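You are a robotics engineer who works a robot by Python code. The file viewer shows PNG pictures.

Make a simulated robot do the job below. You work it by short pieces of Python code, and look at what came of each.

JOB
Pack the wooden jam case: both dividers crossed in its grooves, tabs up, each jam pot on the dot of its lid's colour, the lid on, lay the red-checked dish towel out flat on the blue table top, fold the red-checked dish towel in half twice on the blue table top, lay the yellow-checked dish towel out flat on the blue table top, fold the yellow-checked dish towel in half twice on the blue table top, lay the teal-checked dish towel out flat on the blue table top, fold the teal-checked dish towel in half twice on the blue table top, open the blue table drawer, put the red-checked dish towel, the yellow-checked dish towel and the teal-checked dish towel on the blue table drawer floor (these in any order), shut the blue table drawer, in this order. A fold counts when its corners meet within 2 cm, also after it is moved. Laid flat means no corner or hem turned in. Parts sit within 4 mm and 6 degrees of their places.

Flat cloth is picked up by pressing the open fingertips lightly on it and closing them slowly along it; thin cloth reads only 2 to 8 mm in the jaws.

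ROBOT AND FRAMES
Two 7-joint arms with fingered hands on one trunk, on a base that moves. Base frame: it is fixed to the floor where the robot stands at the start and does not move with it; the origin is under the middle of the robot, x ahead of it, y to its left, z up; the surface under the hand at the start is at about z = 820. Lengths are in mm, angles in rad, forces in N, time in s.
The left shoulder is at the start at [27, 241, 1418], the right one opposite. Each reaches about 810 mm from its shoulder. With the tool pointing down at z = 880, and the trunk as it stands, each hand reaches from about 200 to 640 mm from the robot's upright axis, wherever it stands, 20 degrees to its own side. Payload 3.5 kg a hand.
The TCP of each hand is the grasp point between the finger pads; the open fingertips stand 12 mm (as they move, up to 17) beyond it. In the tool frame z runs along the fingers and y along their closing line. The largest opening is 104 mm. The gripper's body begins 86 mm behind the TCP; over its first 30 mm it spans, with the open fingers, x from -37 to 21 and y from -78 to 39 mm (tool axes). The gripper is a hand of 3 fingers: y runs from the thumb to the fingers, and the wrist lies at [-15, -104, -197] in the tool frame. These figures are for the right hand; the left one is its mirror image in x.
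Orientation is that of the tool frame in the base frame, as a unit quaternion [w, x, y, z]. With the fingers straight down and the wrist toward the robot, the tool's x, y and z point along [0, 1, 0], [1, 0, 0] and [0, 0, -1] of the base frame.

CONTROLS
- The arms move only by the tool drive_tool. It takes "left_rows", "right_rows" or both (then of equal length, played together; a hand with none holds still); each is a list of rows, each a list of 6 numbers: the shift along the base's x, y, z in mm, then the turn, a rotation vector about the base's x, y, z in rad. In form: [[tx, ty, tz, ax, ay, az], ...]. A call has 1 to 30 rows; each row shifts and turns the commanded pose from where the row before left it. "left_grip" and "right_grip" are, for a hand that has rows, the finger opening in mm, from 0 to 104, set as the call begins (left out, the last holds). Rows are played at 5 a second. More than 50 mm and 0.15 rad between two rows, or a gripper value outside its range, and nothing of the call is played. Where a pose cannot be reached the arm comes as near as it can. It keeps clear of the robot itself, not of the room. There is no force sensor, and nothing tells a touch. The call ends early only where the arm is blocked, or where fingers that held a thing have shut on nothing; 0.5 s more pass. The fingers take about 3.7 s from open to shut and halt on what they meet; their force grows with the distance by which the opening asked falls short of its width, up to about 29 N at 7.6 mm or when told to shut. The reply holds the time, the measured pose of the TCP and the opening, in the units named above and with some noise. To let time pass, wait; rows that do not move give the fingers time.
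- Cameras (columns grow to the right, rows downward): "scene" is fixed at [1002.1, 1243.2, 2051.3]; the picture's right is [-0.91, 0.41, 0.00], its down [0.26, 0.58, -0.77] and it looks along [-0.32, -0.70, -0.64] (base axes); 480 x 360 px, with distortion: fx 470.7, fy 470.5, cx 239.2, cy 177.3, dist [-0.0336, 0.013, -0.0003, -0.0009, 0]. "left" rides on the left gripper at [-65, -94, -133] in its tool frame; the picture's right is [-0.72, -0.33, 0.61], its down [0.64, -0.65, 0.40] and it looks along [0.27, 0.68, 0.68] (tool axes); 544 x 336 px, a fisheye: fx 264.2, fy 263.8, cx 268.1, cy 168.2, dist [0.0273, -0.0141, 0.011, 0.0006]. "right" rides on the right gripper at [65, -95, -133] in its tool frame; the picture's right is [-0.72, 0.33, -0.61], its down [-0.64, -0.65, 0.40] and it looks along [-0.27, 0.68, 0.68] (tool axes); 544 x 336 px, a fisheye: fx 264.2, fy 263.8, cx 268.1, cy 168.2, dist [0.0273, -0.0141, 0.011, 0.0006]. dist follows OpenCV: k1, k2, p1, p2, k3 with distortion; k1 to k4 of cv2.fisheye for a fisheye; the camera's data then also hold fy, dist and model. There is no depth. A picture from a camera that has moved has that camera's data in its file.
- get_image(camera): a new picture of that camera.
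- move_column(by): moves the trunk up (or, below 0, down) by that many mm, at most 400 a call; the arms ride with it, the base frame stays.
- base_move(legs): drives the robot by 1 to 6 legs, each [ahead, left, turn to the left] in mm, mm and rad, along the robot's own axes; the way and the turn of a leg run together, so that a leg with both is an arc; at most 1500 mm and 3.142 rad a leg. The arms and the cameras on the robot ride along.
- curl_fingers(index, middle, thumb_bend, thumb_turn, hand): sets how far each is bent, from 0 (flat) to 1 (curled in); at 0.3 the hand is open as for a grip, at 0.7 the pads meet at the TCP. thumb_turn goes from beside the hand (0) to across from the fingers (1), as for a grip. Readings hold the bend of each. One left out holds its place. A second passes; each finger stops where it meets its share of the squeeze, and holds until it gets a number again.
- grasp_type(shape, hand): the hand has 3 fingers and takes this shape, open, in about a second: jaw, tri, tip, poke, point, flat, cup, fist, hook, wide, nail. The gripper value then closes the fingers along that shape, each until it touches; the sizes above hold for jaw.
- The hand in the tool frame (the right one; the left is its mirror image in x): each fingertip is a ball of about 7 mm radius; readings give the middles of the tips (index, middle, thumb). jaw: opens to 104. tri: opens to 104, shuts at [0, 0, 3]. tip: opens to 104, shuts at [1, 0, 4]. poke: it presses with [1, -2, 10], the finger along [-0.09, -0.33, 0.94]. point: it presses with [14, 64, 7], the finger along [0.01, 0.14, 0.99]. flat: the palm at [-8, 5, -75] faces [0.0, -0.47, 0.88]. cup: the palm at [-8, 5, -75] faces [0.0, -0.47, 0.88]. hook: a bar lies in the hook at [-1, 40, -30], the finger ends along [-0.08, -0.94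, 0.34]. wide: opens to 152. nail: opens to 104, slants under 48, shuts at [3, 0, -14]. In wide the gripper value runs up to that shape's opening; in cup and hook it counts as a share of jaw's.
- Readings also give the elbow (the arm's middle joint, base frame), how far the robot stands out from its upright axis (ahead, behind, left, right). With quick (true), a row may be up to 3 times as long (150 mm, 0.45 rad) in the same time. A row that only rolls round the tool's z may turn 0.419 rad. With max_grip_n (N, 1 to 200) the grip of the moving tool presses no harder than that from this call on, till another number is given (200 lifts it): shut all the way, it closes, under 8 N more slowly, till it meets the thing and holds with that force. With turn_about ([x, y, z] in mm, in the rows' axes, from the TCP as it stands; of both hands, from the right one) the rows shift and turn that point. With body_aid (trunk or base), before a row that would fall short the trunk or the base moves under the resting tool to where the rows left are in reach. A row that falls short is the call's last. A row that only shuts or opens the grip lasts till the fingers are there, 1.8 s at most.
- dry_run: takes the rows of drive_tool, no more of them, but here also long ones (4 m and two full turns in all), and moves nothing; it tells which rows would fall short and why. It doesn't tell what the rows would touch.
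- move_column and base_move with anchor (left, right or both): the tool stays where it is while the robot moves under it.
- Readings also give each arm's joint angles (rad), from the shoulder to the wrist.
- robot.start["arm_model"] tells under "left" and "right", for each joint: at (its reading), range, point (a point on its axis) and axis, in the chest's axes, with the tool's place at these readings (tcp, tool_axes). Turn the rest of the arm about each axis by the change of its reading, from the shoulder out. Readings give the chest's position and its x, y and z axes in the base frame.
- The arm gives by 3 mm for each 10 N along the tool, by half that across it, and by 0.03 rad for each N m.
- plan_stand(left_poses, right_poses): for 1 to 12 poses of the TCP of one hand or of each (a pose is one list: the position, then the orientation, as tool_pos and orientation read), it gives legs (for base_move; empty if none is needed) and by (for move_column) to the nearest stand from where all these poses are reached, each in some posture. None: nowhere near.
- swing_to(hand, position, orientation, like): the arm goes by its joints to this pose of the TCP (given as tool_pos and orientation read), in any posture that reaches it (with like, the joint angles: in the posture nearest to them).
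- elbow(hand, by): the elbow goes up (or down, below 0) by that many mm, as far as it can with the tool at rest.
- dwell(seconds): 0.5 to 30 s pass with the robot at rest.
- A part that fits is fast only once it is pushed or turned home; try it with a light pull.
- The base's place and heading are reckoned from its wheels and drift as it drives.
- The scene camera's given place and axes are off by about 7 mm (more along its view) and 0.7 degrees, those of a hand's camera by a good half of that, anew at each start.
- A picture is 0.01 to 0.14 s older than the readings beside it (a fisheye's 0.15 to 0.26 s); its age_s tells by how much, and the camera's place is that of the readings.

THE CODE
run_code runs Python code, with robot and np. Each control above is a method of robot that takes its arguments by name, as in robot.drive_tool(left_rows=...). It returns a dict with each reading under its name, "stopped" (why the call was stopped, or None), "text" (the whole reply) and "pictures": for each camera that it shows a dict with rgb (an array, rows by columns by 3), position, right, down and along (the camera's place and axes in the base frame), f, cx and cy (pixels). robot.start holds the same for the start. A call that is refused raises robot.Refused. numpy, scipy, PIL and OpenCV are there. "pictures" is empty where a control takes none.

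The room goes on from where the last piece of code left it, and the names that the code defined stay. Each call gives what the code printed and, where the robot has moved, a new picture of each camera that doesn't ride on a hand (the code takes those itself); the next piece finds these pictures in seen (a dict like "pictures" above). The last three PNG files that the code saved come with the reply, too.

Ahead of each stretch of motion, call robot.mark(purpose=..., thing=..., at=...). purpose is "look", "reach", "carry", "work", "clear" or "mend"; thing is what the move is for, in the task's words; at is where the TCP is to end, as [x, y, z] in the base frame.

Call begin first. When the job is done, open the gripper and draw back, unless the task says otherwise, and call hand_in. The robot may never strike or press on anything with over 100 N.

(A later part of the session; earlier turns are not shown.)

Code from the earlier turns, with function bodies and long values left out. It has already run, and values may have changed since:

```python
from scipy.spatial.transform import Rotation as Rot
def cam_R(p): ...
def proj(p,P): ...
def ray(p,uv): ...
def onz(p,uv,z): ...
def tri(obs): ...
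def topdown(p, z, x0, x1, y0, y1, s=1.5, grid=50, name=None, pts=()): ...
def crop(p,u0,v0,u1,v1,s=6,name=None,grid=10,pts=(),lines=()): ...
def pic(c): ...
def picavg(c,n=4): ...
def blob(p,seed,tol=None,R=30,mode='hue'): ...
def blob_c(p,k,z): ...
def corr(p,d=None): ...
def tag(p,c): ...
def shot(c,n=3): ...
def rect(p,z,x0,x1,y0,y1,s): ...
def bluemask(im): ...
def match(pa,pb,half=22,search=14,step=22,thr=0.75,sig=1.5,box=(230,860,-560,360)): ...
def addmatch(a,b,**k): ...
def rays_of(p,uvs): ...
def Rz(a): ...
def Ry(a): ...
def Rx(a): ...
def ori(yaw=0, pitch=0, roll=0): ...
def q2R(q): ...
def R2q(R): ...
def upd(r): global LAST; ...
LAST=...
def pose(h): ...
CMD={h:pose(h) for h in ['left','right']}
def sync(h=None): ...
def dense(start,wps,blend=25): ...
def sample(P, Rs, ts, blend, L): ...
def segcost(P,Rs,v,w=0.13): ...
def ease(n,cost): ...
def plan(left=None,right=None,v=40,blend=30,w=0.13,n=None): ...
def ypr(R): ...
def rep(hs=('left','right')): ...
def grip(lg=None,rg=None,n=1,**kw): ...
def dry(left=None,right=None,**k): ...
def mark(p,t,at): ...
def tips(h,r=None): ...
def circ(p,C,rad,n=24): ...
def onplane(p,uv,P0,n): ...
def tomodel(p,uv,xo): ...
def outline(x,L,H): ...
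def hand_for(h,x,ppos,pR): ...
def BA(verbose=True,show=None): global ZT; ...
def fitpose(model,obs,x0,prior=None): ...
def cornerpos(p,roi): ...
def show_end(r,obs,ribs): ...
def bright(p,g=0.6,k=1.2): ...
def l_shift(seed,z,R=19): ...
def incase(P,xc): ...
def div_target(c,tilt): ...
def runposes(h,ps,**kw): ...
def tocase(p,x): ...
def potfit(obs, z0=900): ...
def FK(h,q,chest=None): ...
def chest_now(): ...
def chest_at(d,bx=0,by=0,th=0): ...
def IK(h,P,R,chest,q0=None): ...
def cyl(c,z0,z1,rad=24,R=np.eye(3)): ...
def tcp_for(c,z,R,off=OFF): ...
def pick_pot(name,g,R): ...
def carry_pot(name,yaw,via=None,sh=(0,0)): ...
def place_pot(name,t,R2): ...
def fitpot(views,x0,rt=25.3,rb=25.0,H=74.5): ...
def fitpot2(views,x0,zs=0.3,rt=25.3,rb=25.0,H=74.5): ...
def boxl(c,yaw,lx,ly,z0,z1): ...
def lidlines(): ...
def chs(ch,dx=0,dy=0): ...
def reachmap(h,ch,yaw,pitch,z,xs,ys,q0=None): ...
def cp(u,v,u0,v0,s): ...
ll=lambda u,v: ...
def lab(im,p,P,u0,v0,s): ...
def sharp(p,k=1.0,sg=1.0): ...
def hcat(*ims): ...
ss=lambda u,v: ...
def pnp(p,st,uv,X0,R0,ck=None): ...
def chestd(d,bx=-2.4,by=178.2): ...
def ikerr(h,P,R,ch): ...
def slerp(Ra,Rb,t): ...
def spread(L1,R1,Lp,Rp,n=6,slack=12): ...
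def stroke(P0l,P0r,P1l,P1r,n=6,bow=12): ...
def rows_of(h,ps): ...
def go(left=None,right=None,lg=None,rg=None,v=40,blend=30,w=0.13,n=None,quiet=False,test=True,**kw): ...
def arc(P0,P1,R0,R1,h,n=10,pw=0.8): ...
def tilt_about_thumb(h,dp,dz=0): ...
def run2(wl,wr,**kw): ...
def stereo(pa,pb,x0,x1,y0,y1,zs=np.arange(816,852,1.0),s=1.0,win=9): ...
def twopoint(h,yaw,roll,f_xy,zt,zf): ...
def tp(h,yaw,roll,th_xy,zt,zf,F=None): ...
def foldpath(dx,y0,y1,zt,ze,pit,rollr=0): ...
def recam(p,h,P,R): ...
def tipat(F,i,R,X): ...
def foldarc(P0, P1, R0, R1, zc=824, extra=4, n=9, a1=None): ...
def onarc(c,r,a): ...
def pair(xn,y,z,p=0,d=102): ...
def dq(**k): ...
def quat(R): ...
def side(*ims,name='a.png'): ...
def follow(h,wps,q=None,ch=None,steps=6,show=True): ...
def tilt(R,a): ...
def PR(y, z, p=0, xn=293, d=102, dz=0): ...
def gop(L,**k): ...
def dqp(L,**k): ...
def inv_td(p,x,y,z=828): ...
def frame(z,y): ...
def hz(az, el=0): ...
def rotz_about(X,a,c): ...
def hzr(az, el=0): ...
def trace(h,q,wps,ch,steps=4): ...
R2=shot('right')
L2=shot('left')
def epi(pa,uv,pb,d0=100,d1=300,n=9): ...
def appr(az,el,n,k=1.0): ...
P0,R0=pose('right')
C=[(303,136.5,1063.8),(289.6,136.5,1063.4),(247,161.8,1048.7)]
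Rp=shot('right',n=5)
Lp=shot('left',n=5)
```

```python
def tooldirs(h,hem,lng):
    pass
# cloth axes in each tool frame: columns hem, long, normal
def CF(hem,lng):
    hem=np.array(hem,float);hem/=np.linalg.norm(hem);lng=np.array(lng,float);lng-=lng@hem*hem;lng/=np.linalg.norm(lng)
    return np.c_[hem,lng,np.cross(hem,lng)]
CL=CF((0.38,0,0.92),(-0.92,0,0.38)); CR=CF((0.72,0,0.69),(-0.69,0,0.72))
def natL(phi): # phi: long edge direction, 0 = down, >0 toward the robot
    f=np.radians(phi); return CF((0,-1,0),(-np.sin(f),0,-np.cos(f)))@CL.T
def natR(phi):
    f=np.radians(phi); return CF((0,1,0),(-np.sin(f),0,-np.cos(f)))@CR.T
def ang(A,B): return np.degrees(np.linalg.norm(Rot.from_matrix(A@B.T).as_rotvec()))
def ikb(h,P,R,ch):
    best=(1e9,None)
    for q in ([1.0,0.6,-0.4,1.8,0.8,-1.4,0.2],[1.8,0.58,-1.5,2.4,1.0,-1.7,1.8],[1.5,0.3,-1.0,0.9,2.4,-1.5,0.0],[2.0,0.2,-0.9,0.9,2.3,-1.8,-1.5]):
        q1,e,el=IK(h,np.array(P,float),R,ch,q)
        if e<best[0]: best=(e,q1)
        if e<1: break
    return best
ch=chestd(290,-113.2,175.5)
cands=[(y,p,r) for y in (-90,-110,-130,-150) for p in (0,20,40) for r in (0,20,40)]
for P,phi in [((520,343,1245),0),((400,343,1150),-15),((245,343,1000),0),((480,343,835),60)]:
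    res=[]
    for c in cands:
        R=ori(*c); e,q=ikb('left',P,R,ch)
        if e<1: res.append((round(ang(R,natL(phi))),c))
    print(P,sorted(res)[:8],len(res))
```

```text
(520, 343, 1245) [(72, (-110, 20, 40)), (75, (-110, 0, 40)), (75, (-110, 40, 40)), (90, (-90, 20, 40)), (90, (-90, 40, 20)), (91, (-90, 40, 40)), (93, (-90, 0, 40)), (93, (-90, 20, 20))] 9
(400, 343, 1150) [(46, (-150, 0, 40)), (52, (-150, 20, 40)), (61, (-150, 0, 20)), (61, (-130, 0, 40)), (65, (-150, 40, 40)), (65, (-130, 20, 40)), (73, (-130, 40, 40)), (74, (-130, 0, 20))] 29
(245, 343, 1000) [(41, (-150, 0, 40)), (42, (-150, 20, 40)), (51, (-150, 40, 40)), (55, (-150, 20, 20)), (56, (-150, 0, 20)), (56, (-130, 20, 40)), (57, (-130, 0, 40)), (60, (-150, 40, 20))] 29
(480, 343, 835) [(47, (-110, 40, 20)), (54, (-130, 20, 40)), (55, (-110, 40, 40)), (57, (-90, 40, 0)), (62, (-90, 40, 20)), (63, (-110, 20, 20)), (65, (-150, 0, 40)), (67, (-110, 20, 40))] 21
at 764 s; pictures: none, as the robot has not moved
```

```python
def handpts(h,P,R):
    s=1 if h=='right' else -1
    pts=[]
    for x in (-28,24):
        for y,z in ((-15,0),(15,0),(-45,-45),(40,-45),(-78,-86),(39,-86),(-78,-116),(39,-116)):
            xx=x if z<-20 else x*0.6
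            if z<-80: xx=-37 if x<0 else 21
            pts.append((s*xx,y,z))
    for d in np.eye(3):
        for k in (-1,1):
            pts.append(np.array([s*-15,-104,-197])+k*50*d); pts.append(np.array([s*65,-95,-133])+k*25*d); pts.append(np.array([s*-10,-70,-150])+k*45*d)
    return np.array(P)+np.array(pts,float)@R.T
def boxd(pts,lo=(310,-200,800),hi=(484,4,916)):
    d=np.maximum(np.maximum(np.array(lo)-pts,pts-np.array(hi)),0); return np.linalg.norm(d,axis=1).min()
cands=[(y,p,r) for y in (-20,0,30,60,90) for p in (-45,-25,0,20) for r in (0,15,30,45)]
for P,phi in [((520,65,1245),0),((400,65,1150),-15),((245,65,1000),0),((400,65,890),45),((475,61,835),60)]:
    res=[]
    for c in cands:
        R=ori(*c); a_=ang(R,natR(phi))
        if a_>75: continue
        cl=boxd(handpts('right',P,R))
        if cl<12: continue
        e,q=ikb('right',P,R,ch)
        if e<1: res.append((round(a_),c,round(cl)))
    print(P,sorted(res)[:8],len(res))
```

```text
(520, 65, 1245) [(1, (0, 0, 45), 322), (14, (0, 0, 30), 325), (20, (-20, 0, 45), 322), (20, (0, 20, 45), 318), (24, (-20, 0, 30), 325), (24, (0, 20, 30), 320), (25, (0, -25, 45), 319), (28, (-20, 20, 45), 318)] 29
(400, 65, 1150) [(5, (0, 20, 45), 223), (15, (0, 0, 45), 227), (15, (0, 20, 30), 226), (20, (-20, 20, 45), 224), (20, (0, 0, 30), 230), (25, (-20, 0, 45), 227), (28, (-20, 20, 30), 227), (29, (0, 20, 15), 229)] 57
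(245, 65, 1000) [(28, (0, -25, 30), 93), (30, (30, 0, 45), 103), (38, (0, -25, 15), 101), (39, (30, -25, 45), 86), (40, (-20, -25, 15), 104), (43, (30, -25, 30), 100), (45, (0, -45, 45), 71), (47, (0, -45, 30), 77)] 29
(400, 65, 890) [(29, (30, -45, 45), 13), (35, (0, -25, 15), 22), (41, (-20, -25, 0), 16), (41, (30, -45, 30), 27), (44, (0, -45, 0), 25), (44, (30, -25, 30), 17), (47, (0, 0, 30), 14), (48, (0, -25, 0), 33)] 22
(475, 61, 835) [(19, (-20, -45, 30), 14), (23, (-20, -45, 15), 23), (32, (0, -45, 15), 18), (34, (-20, -45, 0), 31), (40, (-20, -25, 15), 25), (45, (0, -25, 15), 18), (46, (0, -45, 0), 29), (48, (-20, -25, 0), 35)] 11
at 764 s; pictures: none, as the robot has not moved
```

```python
RRh=ori(0,0,40); RLh=ori(-110,20,40)
Rg=CMD['right'][1]
print(ang(Rg,RRh))
Lw=[((315,250,1332),ori(-165,-20,10)),((365,315,1318),ori(-128,5,30)),((420,338,1300),RLh)]
Rw=[((345,105,1135),slerp(Rg,RRh,0.33)),((385,75,1225),slerp(Rg,RRh,0.7)),((420,70,1300),RRh)]
print(dq(left=Lw,right=Rw,v=25))
rows,end=plan(Lw,Rw,25,30,0.1,None)
pl=CMD['left'][0]+np.cumsum(np.array(rows['left'])[:,:3],0); pr=CMD['right'][0]+np.cumsum(np.array(rows['right'])[:,:3],0)
print(np.linalg.norm(pl-pr,axis=1).round())
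follow('right',Rw); follow('left',Lw)
```

```text
104.72469265937649
every row is in reach
[270. 264. 259. 254. 251. 248. 247. 244. 242. 241. 242. 243. 246. 250. 255. 257. 257. 258. 260. 263. 266. 268.]
   [ 345.  105. 1135.] [ 1.27  0.62 -0.96  1.34  2.31 -1.47  0.97] 0.0 [ 193. -217. 1125.]
   [ 385.   75. 1225.] [ 1.6   0.76 -0.96  1.57  1.93 -1.36  1.12] 0.0 [ 185. -252. 1211.]
   [ 420.   70. 1300.] [ 1.85  0.74 -1.02  1.68  1.52 -1.34  1.24] 0.0 [ 184. -246. 1270.]
   [ 315.  250. 1332.] [ 2.61  0.15 -2.03  0.99  2.82 -1.89 -2.1 ] 0.0 [ 139.  441. 1449.]
   [ 365.  315. 1318.] [ 2.42  0.65 -1.87  1.24  2.83 -1.46 -1.71] 0.0 [ 142.  582. 1380.]
   [ 420.  338. 1300.] [ 2.32  0.88 -1.85  1.44  2.83 -1.   -1.66] 0.0 [ 122.  636. 1334.]
at 764 s; pictures: scene
```

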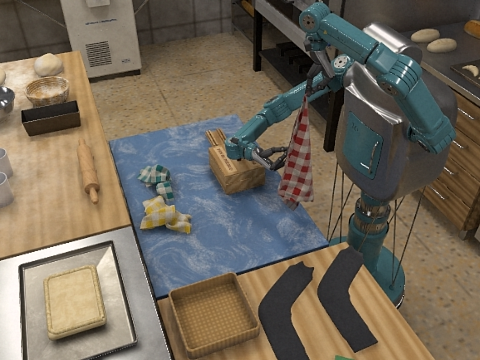

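```python
mark('work','red-checked dish towel',[420,70,1300])
go(left=Lw,right=Rw,v=25,w=0.1)
upd(robot.dwell(seconds=2))
S=shot('scene');Rp=shot('right');Lp=shot('left')
crop(Rp,0,0,544,336,2,'c.png');crop(Lp,0,0,544,336,2,'b.png');crop(S,190,50,350,240,5,'a.png')
```

```text
t 768.9 rows 22 stopped None
left [ 418.3  338.3 1301.4] [-109.8   20.2   40.1] w 0.0 err [-1.7  0.3  1.4] [-0.2 -0.   0.2] q [2.03, 0.9, -1.4, 1.45, 2.51, -1.09, -1.44] elb [142.0, 640.0, 1289.0]
right [ 418.9   70.  1301.7] [ 0.1 -0.1 40. ] w 0.0 err [-1.1  0.   1.7] [0.  0.1 0.1] q [1.88, 0.75, -1.05, 1.68, 1.55, -1.32, 1.24] elb [181.0, -247.0, 1275.0]
at 771 s; pictures: scene, c.png, b.png, a.png
```

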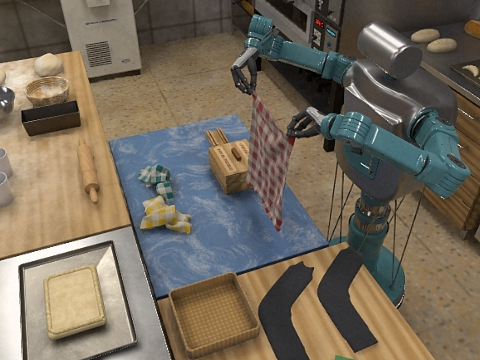

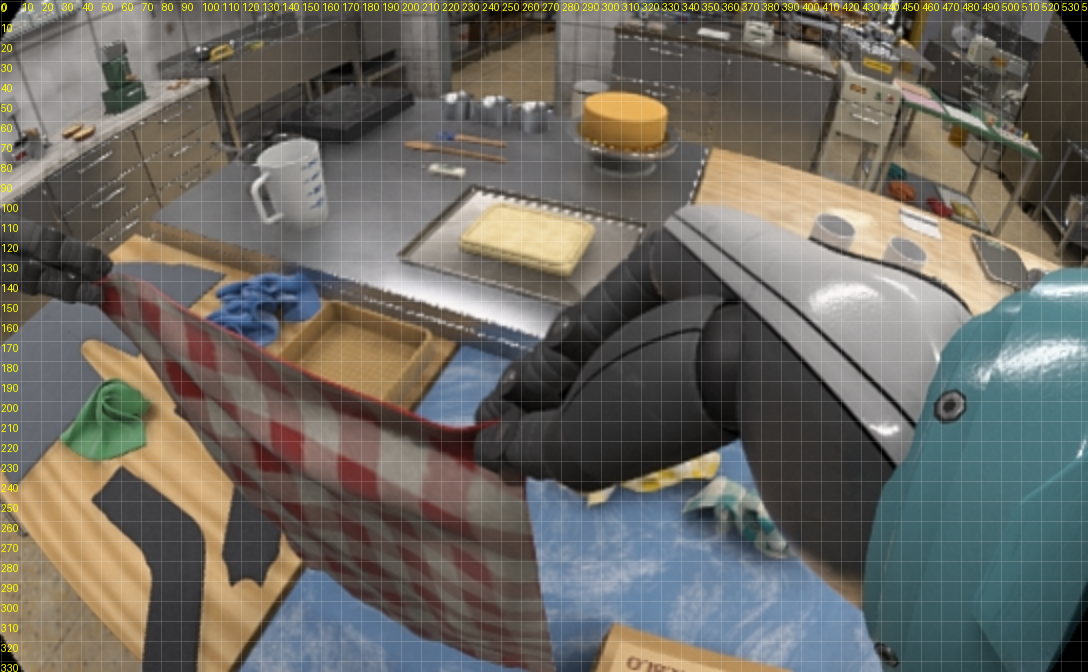

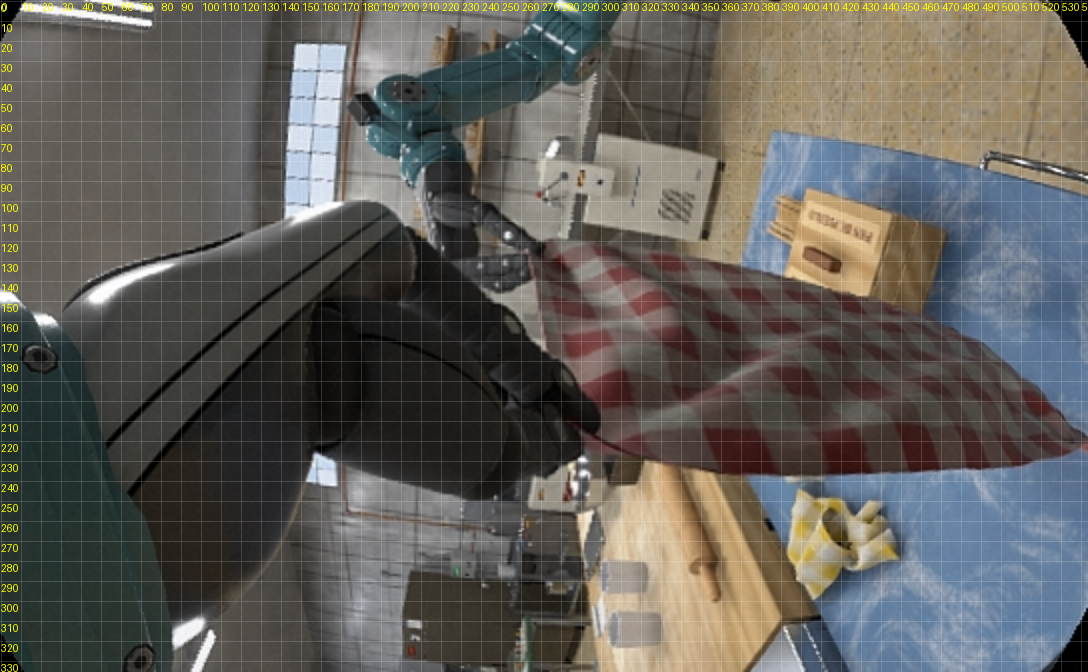

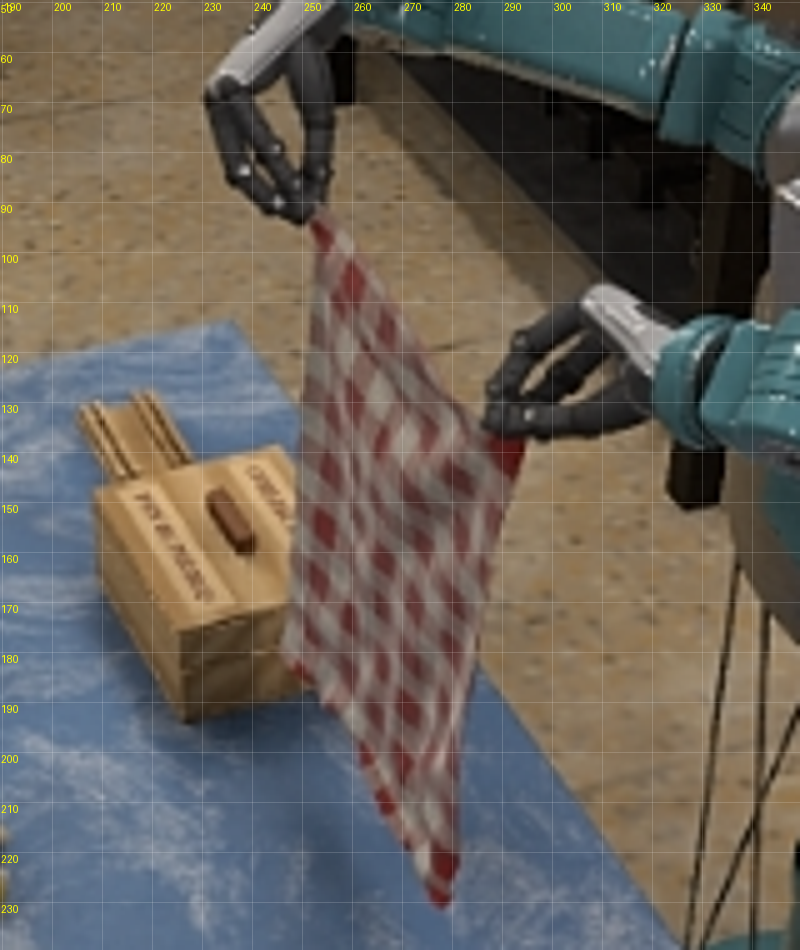

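```python
S=shot('scene',n=4);Rp=shot('right',n=5);Lp=shot('left',n=5)
def onx(p,uv,x):
    o=np.array(p['position']); A=onz(p,uv,o[2]-100); d=A-o; return o+d*(x-o[0])/d[0]
for uv in [(246,181),(278,232)]: print(onx(S,uv,420).round(),onx(S,uv,400).round(),onx(S,uv,440).round())
print(tri([(S,(278,232)),(Lp,(544,226))]))
for uv in [(225,213),(180,197),(140,178),(110,163),(80,149),(55,138)]: print(uv,onx(Rp,uv,420).round())
side(crop(bright(Rp,0.7,1.25),170,170,310,290,6,None),crop(bright(Lp,0.7,1.25),255,90,375,250,5,None),name='a.png')
crop(bright(Rp,0.7,1.25),30,110,280,336,6,'b.png')
```

```text
[420.  42. 902.] [400.   0. 862.] [440.  84. 941.]
[420. 301. 873.] [400. 269. 832.] [440. 334. 913.]
(array([433.2, 310.9, 895.8]), [[-1.7, -1.6], [5.0, 0.1]])
(225, 213) [ 420.   95. 1288.]
(180, 197) [ 420.  135. 1289.]
(140, 178) [ 420.  175. 1296.]
(110, 163) [ 420.  210. 1302.]
(80, 149) [ 420.  256. 1307.]
(55, 138) [ 420.  306. 1309.]
at 771 s; pictures: a.png, b.png
```

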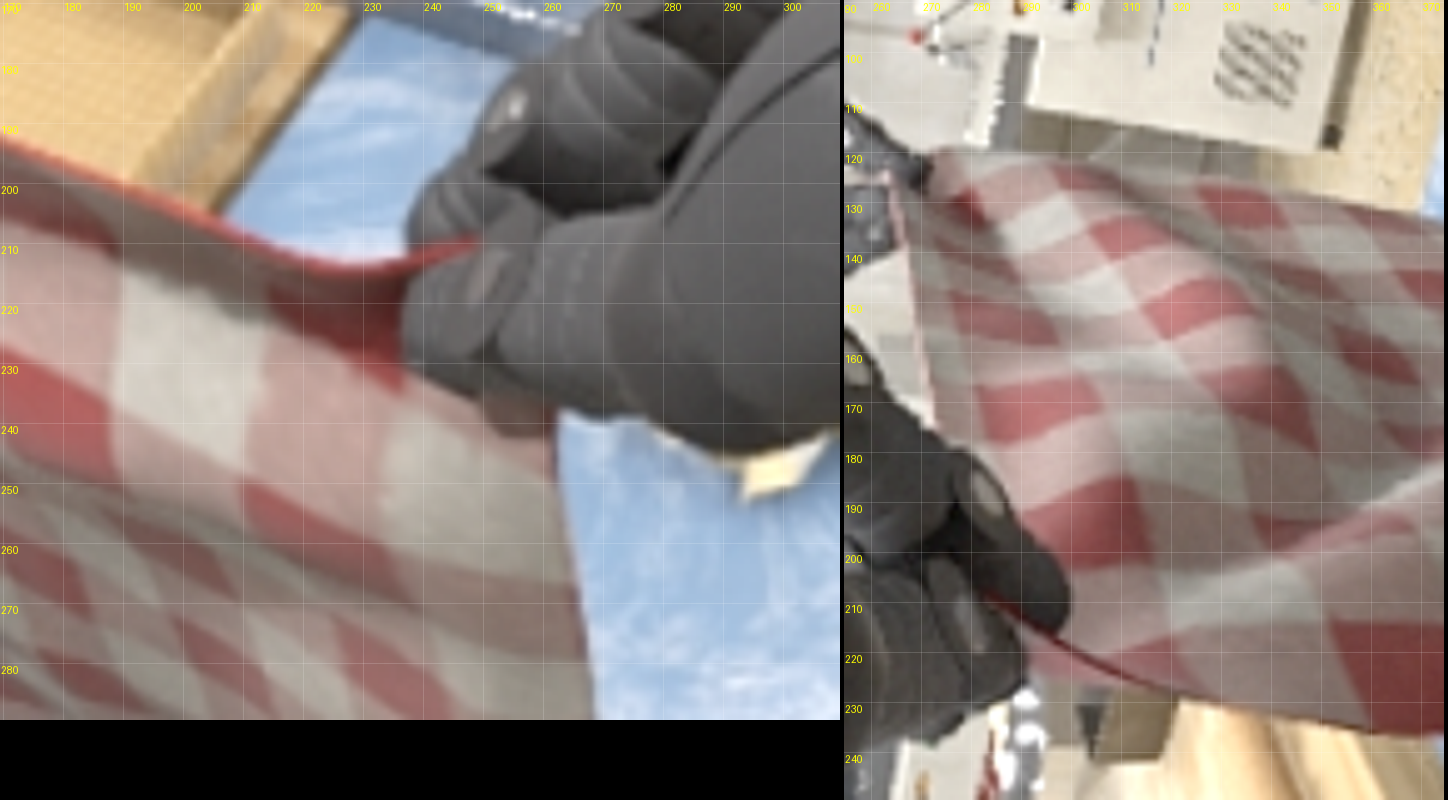

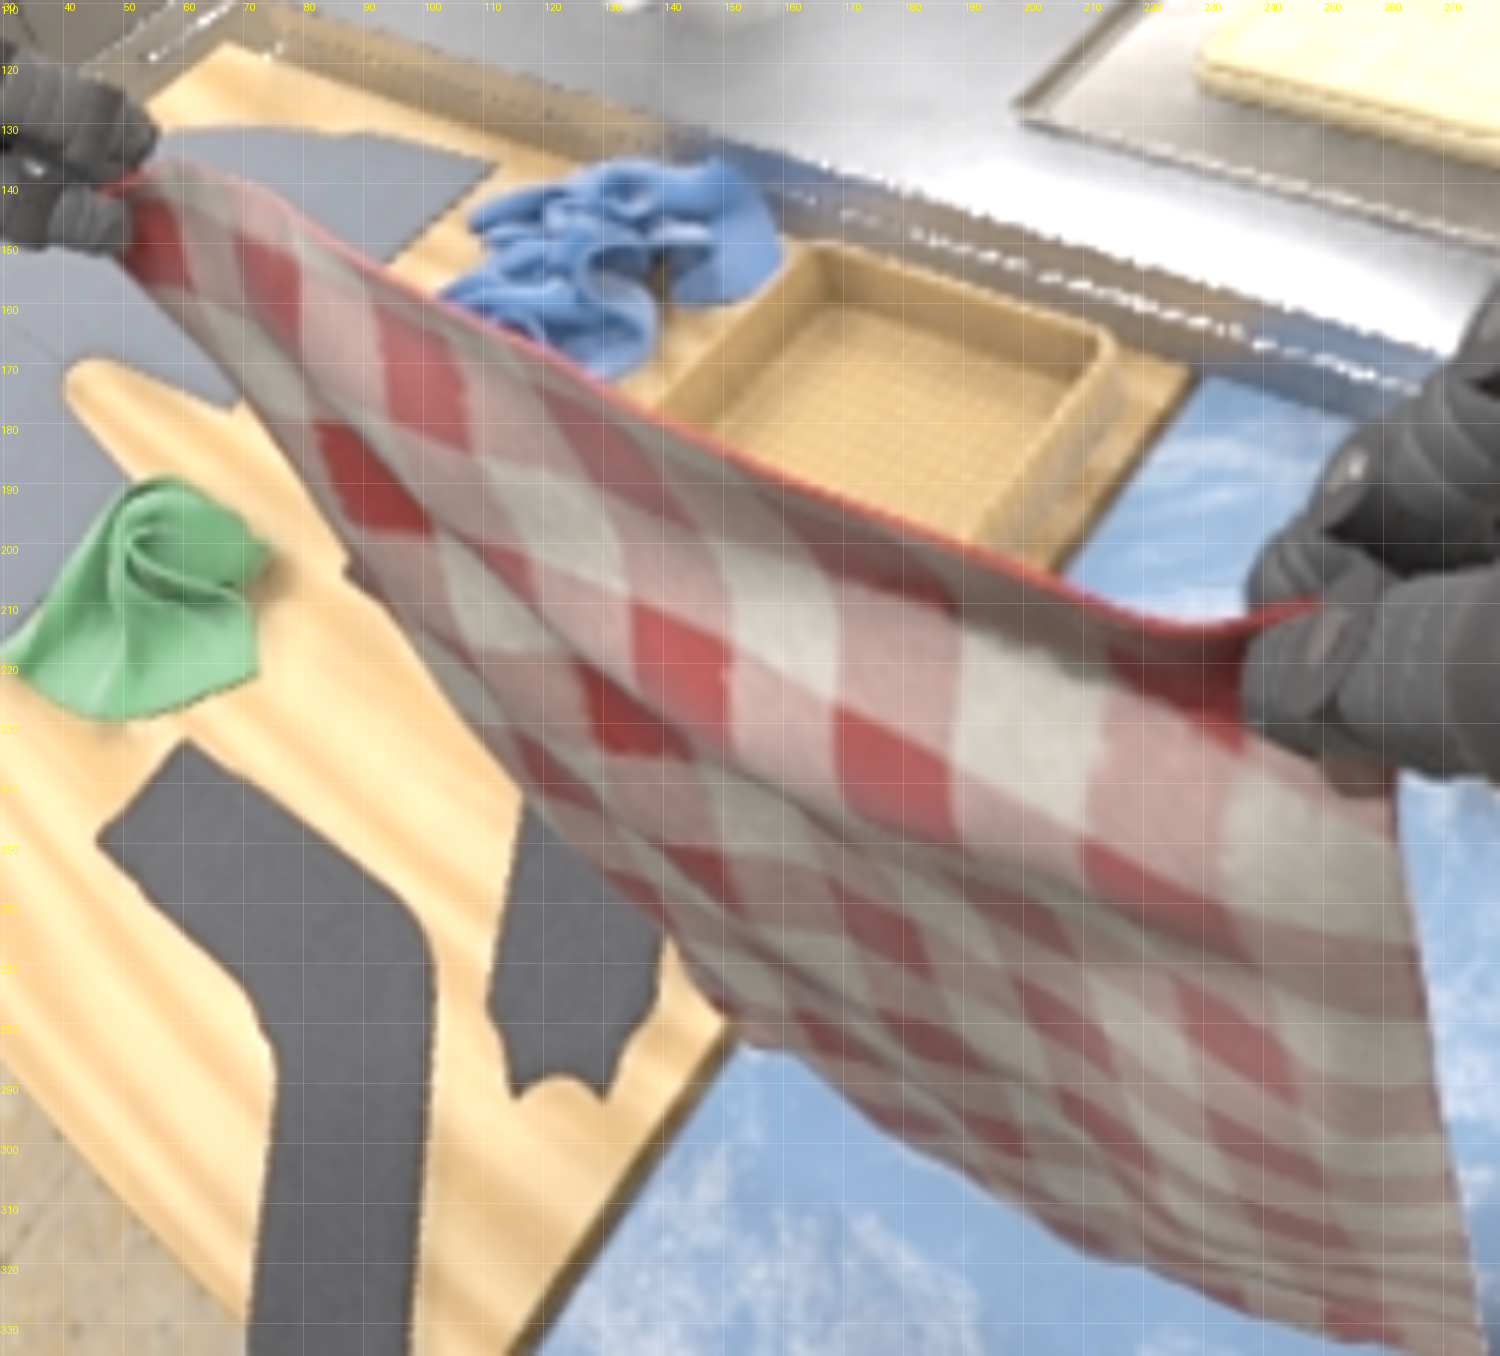

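```python
for x,z in [(520,1320),(520,1305),(510,1315)]:
    print(x,z,dq(left=[((x,343,z),RLh)],right=[((x,69,z),RRh)],v=25)[:200])
ch=chestd(290,-113.2,175.5)
LW=[((520,343,1230),RLh),((420,343,1197),ori(-118,20,40)),((245,343,1015),ori(-130,20,40)),((400,345,900),ori(-115,28,28)),((478,347,838),ori(-108,30,15))]
RW=[((520,69,1230),RRh),((420,69,1197),ori(0,0,38)),((245,69,1015),ori(0,-25,30)),((400,67,900),ori(0,-35,12)),((478,65,838),ori(-10,-45,15))]
for h,W in (('left',LW),('right',RW)):
    o=trace(h,np.array(LAST[h+'_joint angles']),[W[0]]+W,ch)
    for (q,e,el),(P,R) in zip(o,W):
        hp=handpts(h,P,R); print(h,P,q,round(e,1),el.round(),'minz body',hp[np.linalg.norm(hp-P,axis=1)>40][:,2].min().round(),'case',round(boxd(hp)))
```

```text
520 1320 every row is in reach
520 1305 every row is in reach
510 1315 every row is in reach
left (520, 343, 1230) [ 2.11  0.64 -1.37  0.92  2.52 -1.32 -1.61] 0.0 [ 220.  573. 1216.] minz body 1233.0 case 451
left (420, 343, 1197) [ 2.05  0.95 -1.34  1.48  2.59 -1.21 -1.55] 0.0 [ 168.  644. 1184.] minz body 1200.0 case 430
left (245, 343, 1015) [ 1.69  1.46 -1.46  2.26  2.66 -0.96 -1.96] 0.0 [  40.  713. 1122.] minz body 1018.0 case 348
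left (400, 345, 900) [ 1.5   1.01 -1.56  1.54  2.73 -1.01 -2.07] 0.0 [ 157.  656. 1075.] minz body 904.0 case 326
left (478, 347, 838) [ 1.46  0.56 -1.59  0.72  2.77 -1.39 -2.08] 0.0 [ 236.  552. 1042.] minz body 848.0 case 328
right (520, 69, 1230) [ 2.    0.55 -1.06  1.26  1.53 -1.32  1.  ] 0.0 [ 238. -201. 1200.] minz body 1246.0 case 308
right (420, 69, 1197) [ 1.95  0.79 -1.04  1.82  1.52 -1.35  1.32] 0.0 [ 202. -261. 1179.] minz body 1215.0 case 276
right (245, 69, 1015) [ 1.73  1.   -1.16  2.43  1.64 -1.39  1.73] 0.0 [ 163. -305. 1128.] minz body 1021.0 case 108
right (400, 67, 900) [ 1.64  0.57 -1.41  1.57  1.52 -1.5   1.11] 0.0 [ 246. -204. 1094.] minz body 908.0 case 26
right (478, 65, 838) [ 1.56  0.29 -1.4   0.83  1.59 -1.47  0.85] 0.0 [ 270. -125. 1067.] minz body 835.0 case 24
at 771 s; pictures: scene
```

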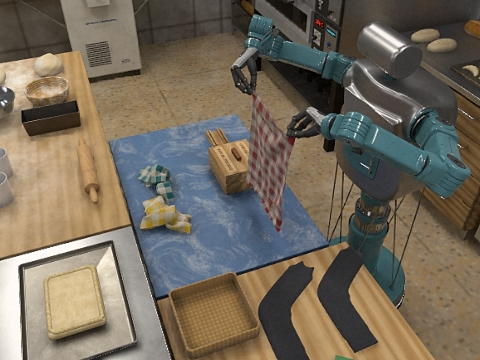

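```python
mark('work','red-checked dish towel',[522,70,1322])
go(left=[((522,344,1322),RLh)],right=[((522,70,1322),RRh)],v=14)
upd(robot.dwell(seconds=4))
S=shot('scene',n=4);Rp=shot('right');Lp=shot('left')
crop(Rp,0,0,544,336,2,'c.png');crop(Lp,0,0,544,336,2,'b.png');crop(S,160,70,320,260,5,'a.png',pts=[(522,60,910),(522,352,910),(522,60,818),(522,352,818)])
```

```text
t 773.1 rows 9 stopped None
left [ 519.7  344.6 1323.5] [-109.9   20.1   40.1] w 0.0 err [-2.3  0.6  1.5] [-0.2 -0.   0.1] q [2.01, 0.45, -1.27, 0.57, 2.43, -1.46, -1.7] elb [212.0, 527.0, 1314.0]
right [ 520.7   69.7 1324. ] [-0.1  0.  39.8] w 0.0 err [-1.3 -0.3  2. ] [-0.2 -0.  -0.1] q [1.94, 0.47, -1.06, 1.06, 1.53, -1.31, 0.88] elb [218.0, -174.0, 1299.0]
at 777 s; pictures: scene, c.png, b.png, a.png
```

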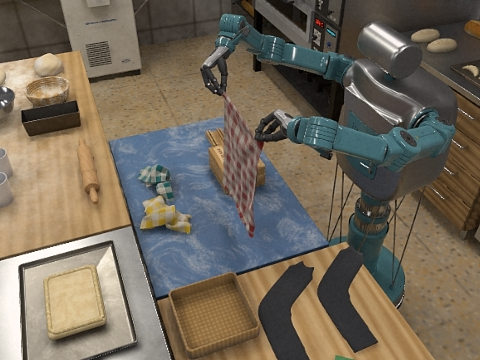

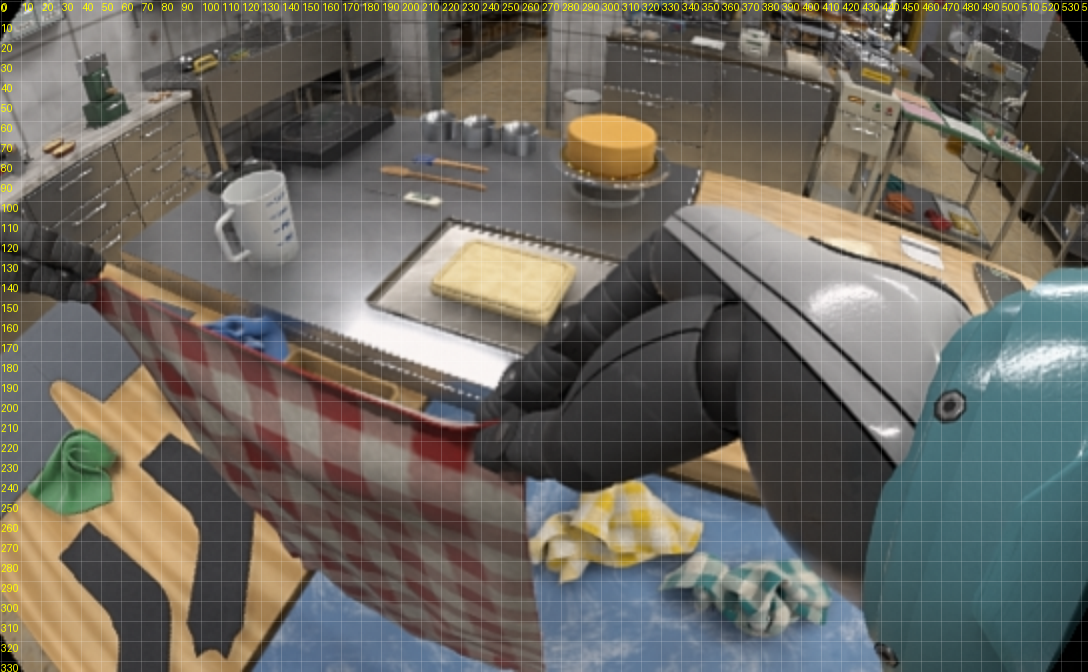

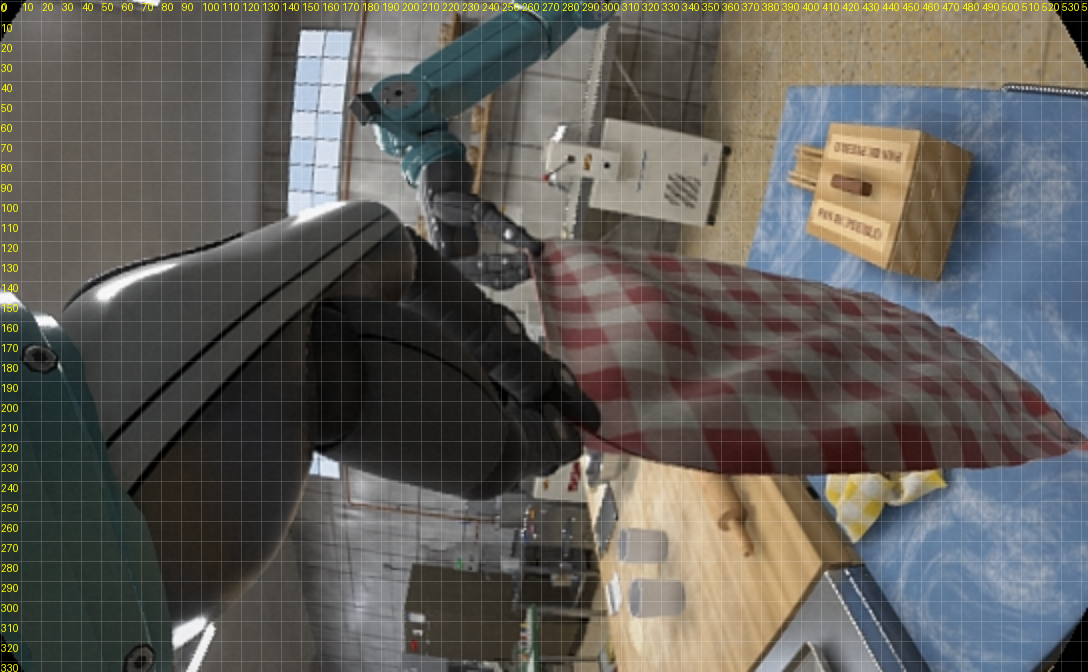

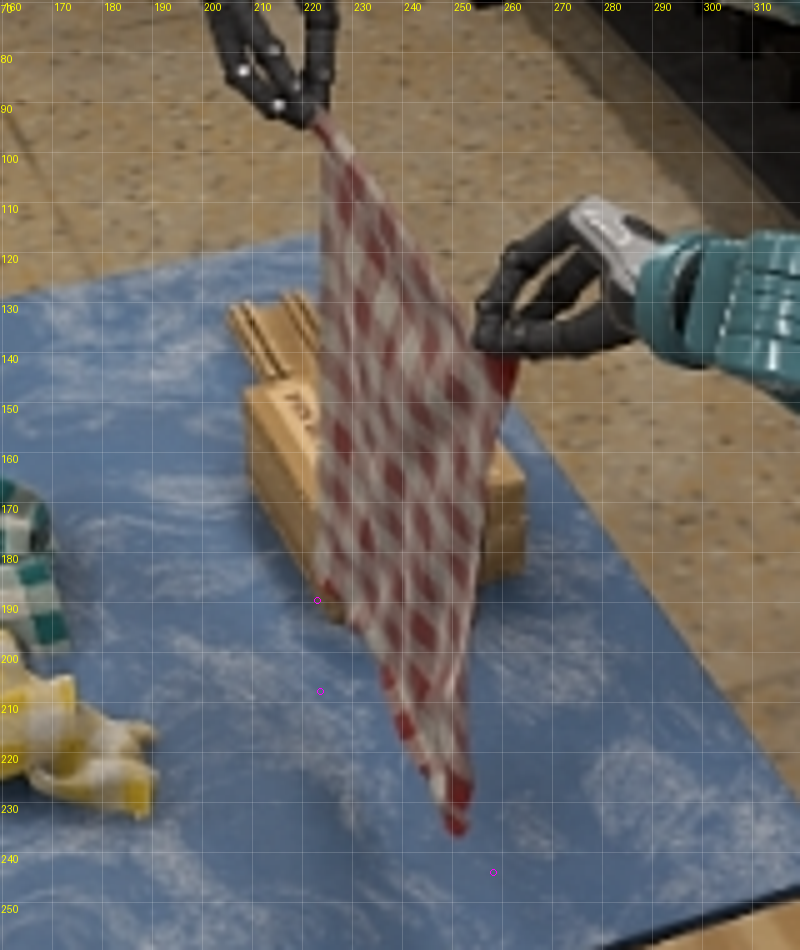

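```python
mark('work','red-checked dish towel',[522,70,1232])
r=upd(robot.move_column(by=-90)); sync(); rep(); print(chest_now()[0])
CMD['left']=(CMD['left'][0],RLh); CMD['right']=(CMD['right'][0],RRh)
LW=[((425,346,1197),ori(-116,20,40)),((235,346,1008),ori(-128,20,38))]
RW=[((425,70,1197),ori(0,0,38)),((235,70,1008),ori(0,-25,30))]
print(dq(left=LW,right=RW,v=20))
S=shot('scene',n=2);crop(S,160,70,320,280,5,'a.png',pts=[(522,60,818),(522,352,818)])
```

```text
left [ 517.9  344.7 1236.3] [-109.9   19.9   39.8] w 0.0 err [0. 0. 0.] [0. 0. 0.] q [1.81, 0.37, -0.36, 0.88, 1.66, -1.68, -1.41] elb [259.0, 520.0, 1161.0]
right [ 518.9   70.  1236. ] [ 0.2 -0.  39.9] w 0.0 err [0. 0. 0.] [0. 0. 0.] q [1.8, 0.37, -0.56, 1.24, 1.16, -1.61, 0.92] elb [265.0, -153.0, 1158.0]
[ -44.1  179.1 1127.8]
every row is in reach
at 780 s; pictures: scene, a.png
```

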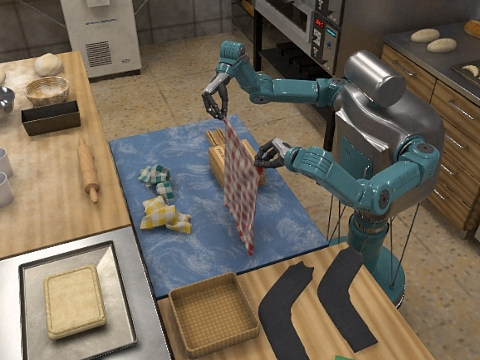

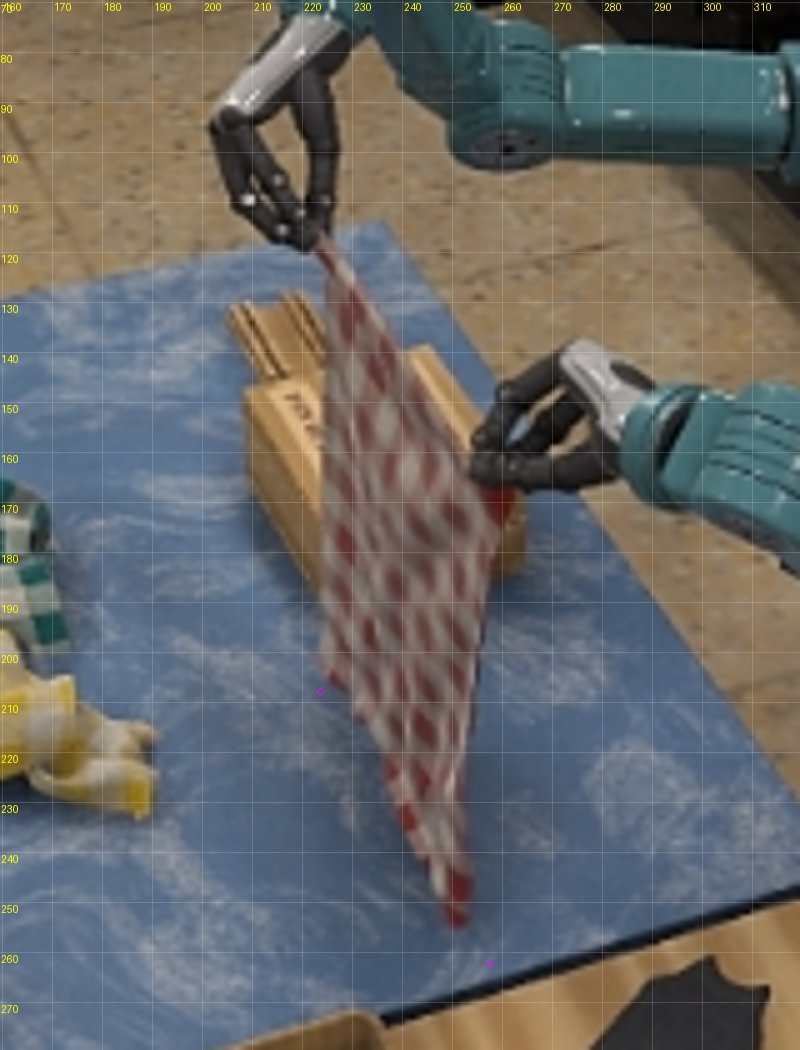

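```python
LW=[((514,345,1226),RLh),((425,346,1196),ori(-116,20,40)),((235,346,1008),ori(-128,20,38))]
RW=[((514,70,1226),RRh),((425,70,1196),ori(0,0,38)),((235,70,1008),ori(0,-25,30))]
mark('work','red-checked dish towel',[235,70,1008])
go(left=LW,right=RW,v=16,blend=12)
S=shot('scene',n=4);Rp=shot('right');Lp=shot('left')
crop(Rp,0,0,544,336,2,'c.png');crop(Lp,0,0,544,336,2,'b.png');topdown(S,819,220,560,20,400,3,name='a.png')
```

```text
t 785.6 rows 25 stopped None
left [ 237.4  346.6 1005.6] [-128.    19.9   38. ] w 0.0 err [ 2.4  0.6 -2.4] [ 0.1 -0.1  0. ] q [0.55, 0.64, 0.15, 2.28, 2.03, -1.66, -1.24] elb [82.0, 603.0, 908.0]
right [ 237.   70. 1006.] [ -0.  -24.8  30.1] w 0.0 err [ 2.  0. -2.] [ 0.1 -0.2 -0.1] q [1.3, 0.86, -0.7, 2.48, 1.53, -1.68, 1.74] elb [177.0, -276.0, 1048.0]
at 786 s; pictures: scene, c.png, b.png, a.png
```

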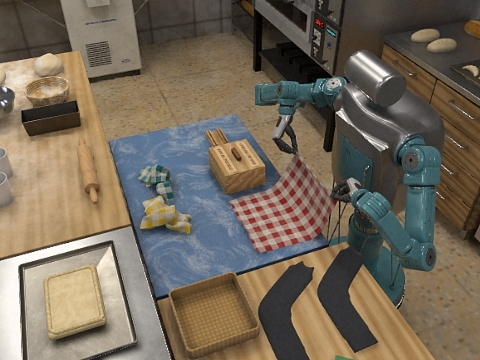

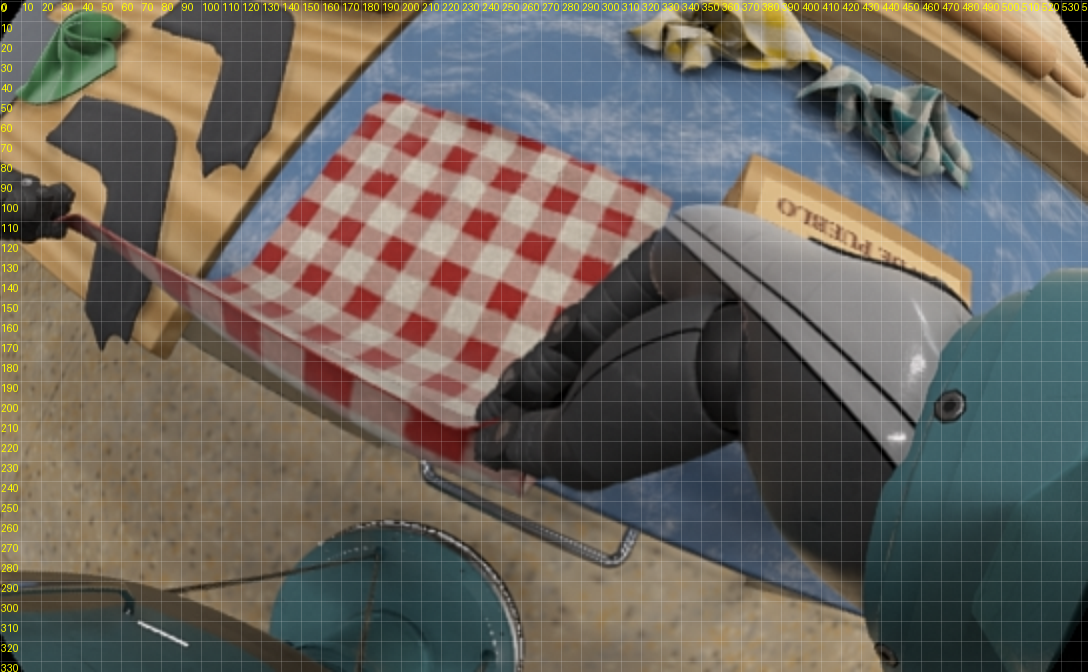

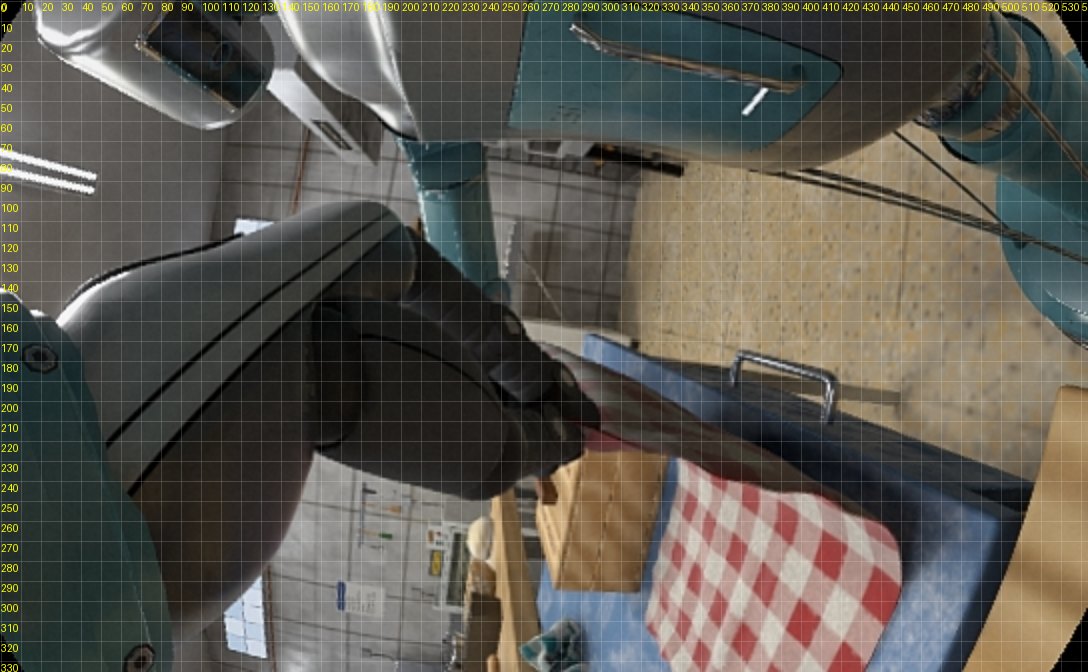

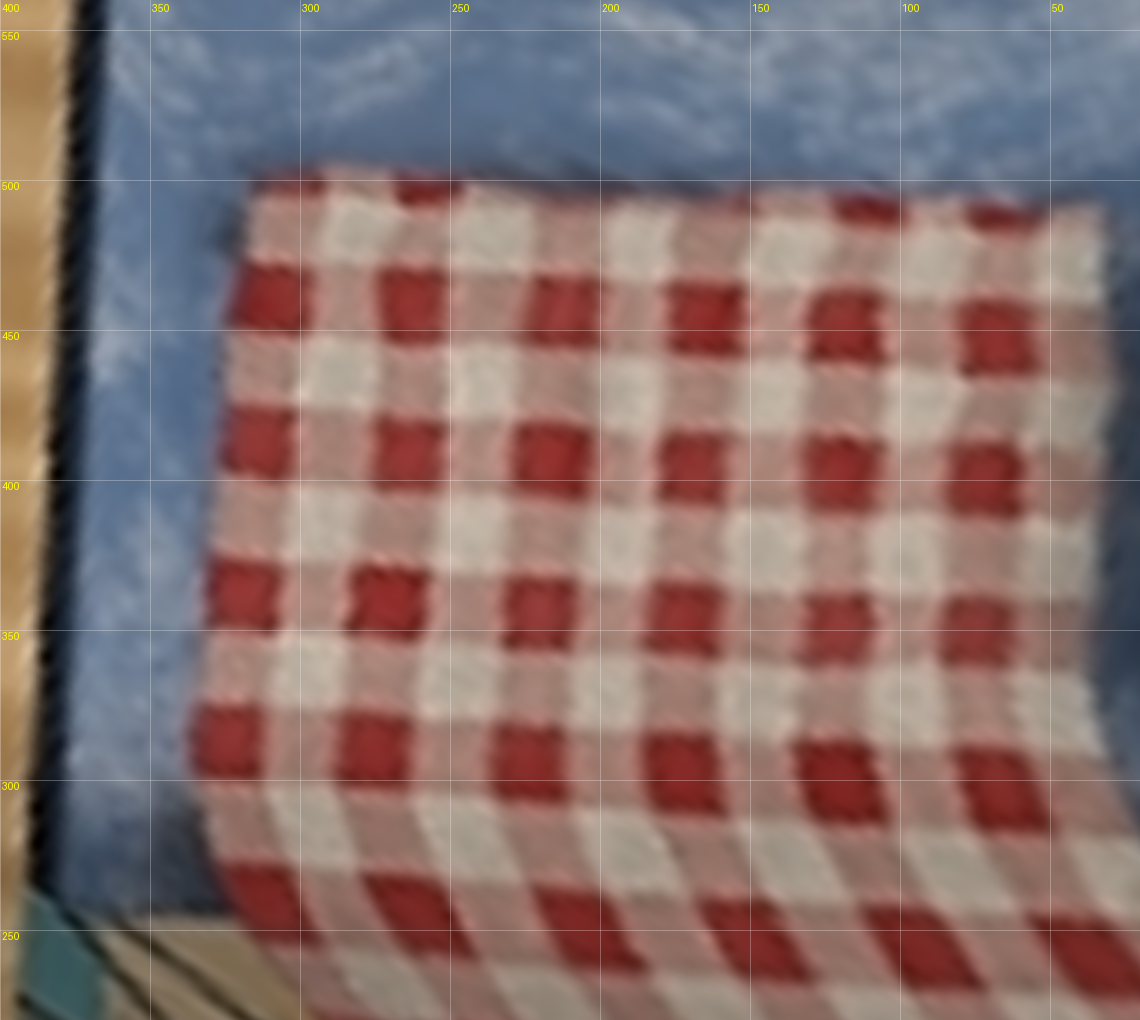

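```python
Rp=shot('right',n=6);Lp=shot('left',n=6)
topdown(Rp,819,270,540,10,380,4,name='a.png')
topdown(Lp,819,270,540,10,380,3,name='b.png')
crop(Rp,170,30,350,120,9,'c.png')
```

```text
at 786 s; pictures: a.png, b.png, c.png
```

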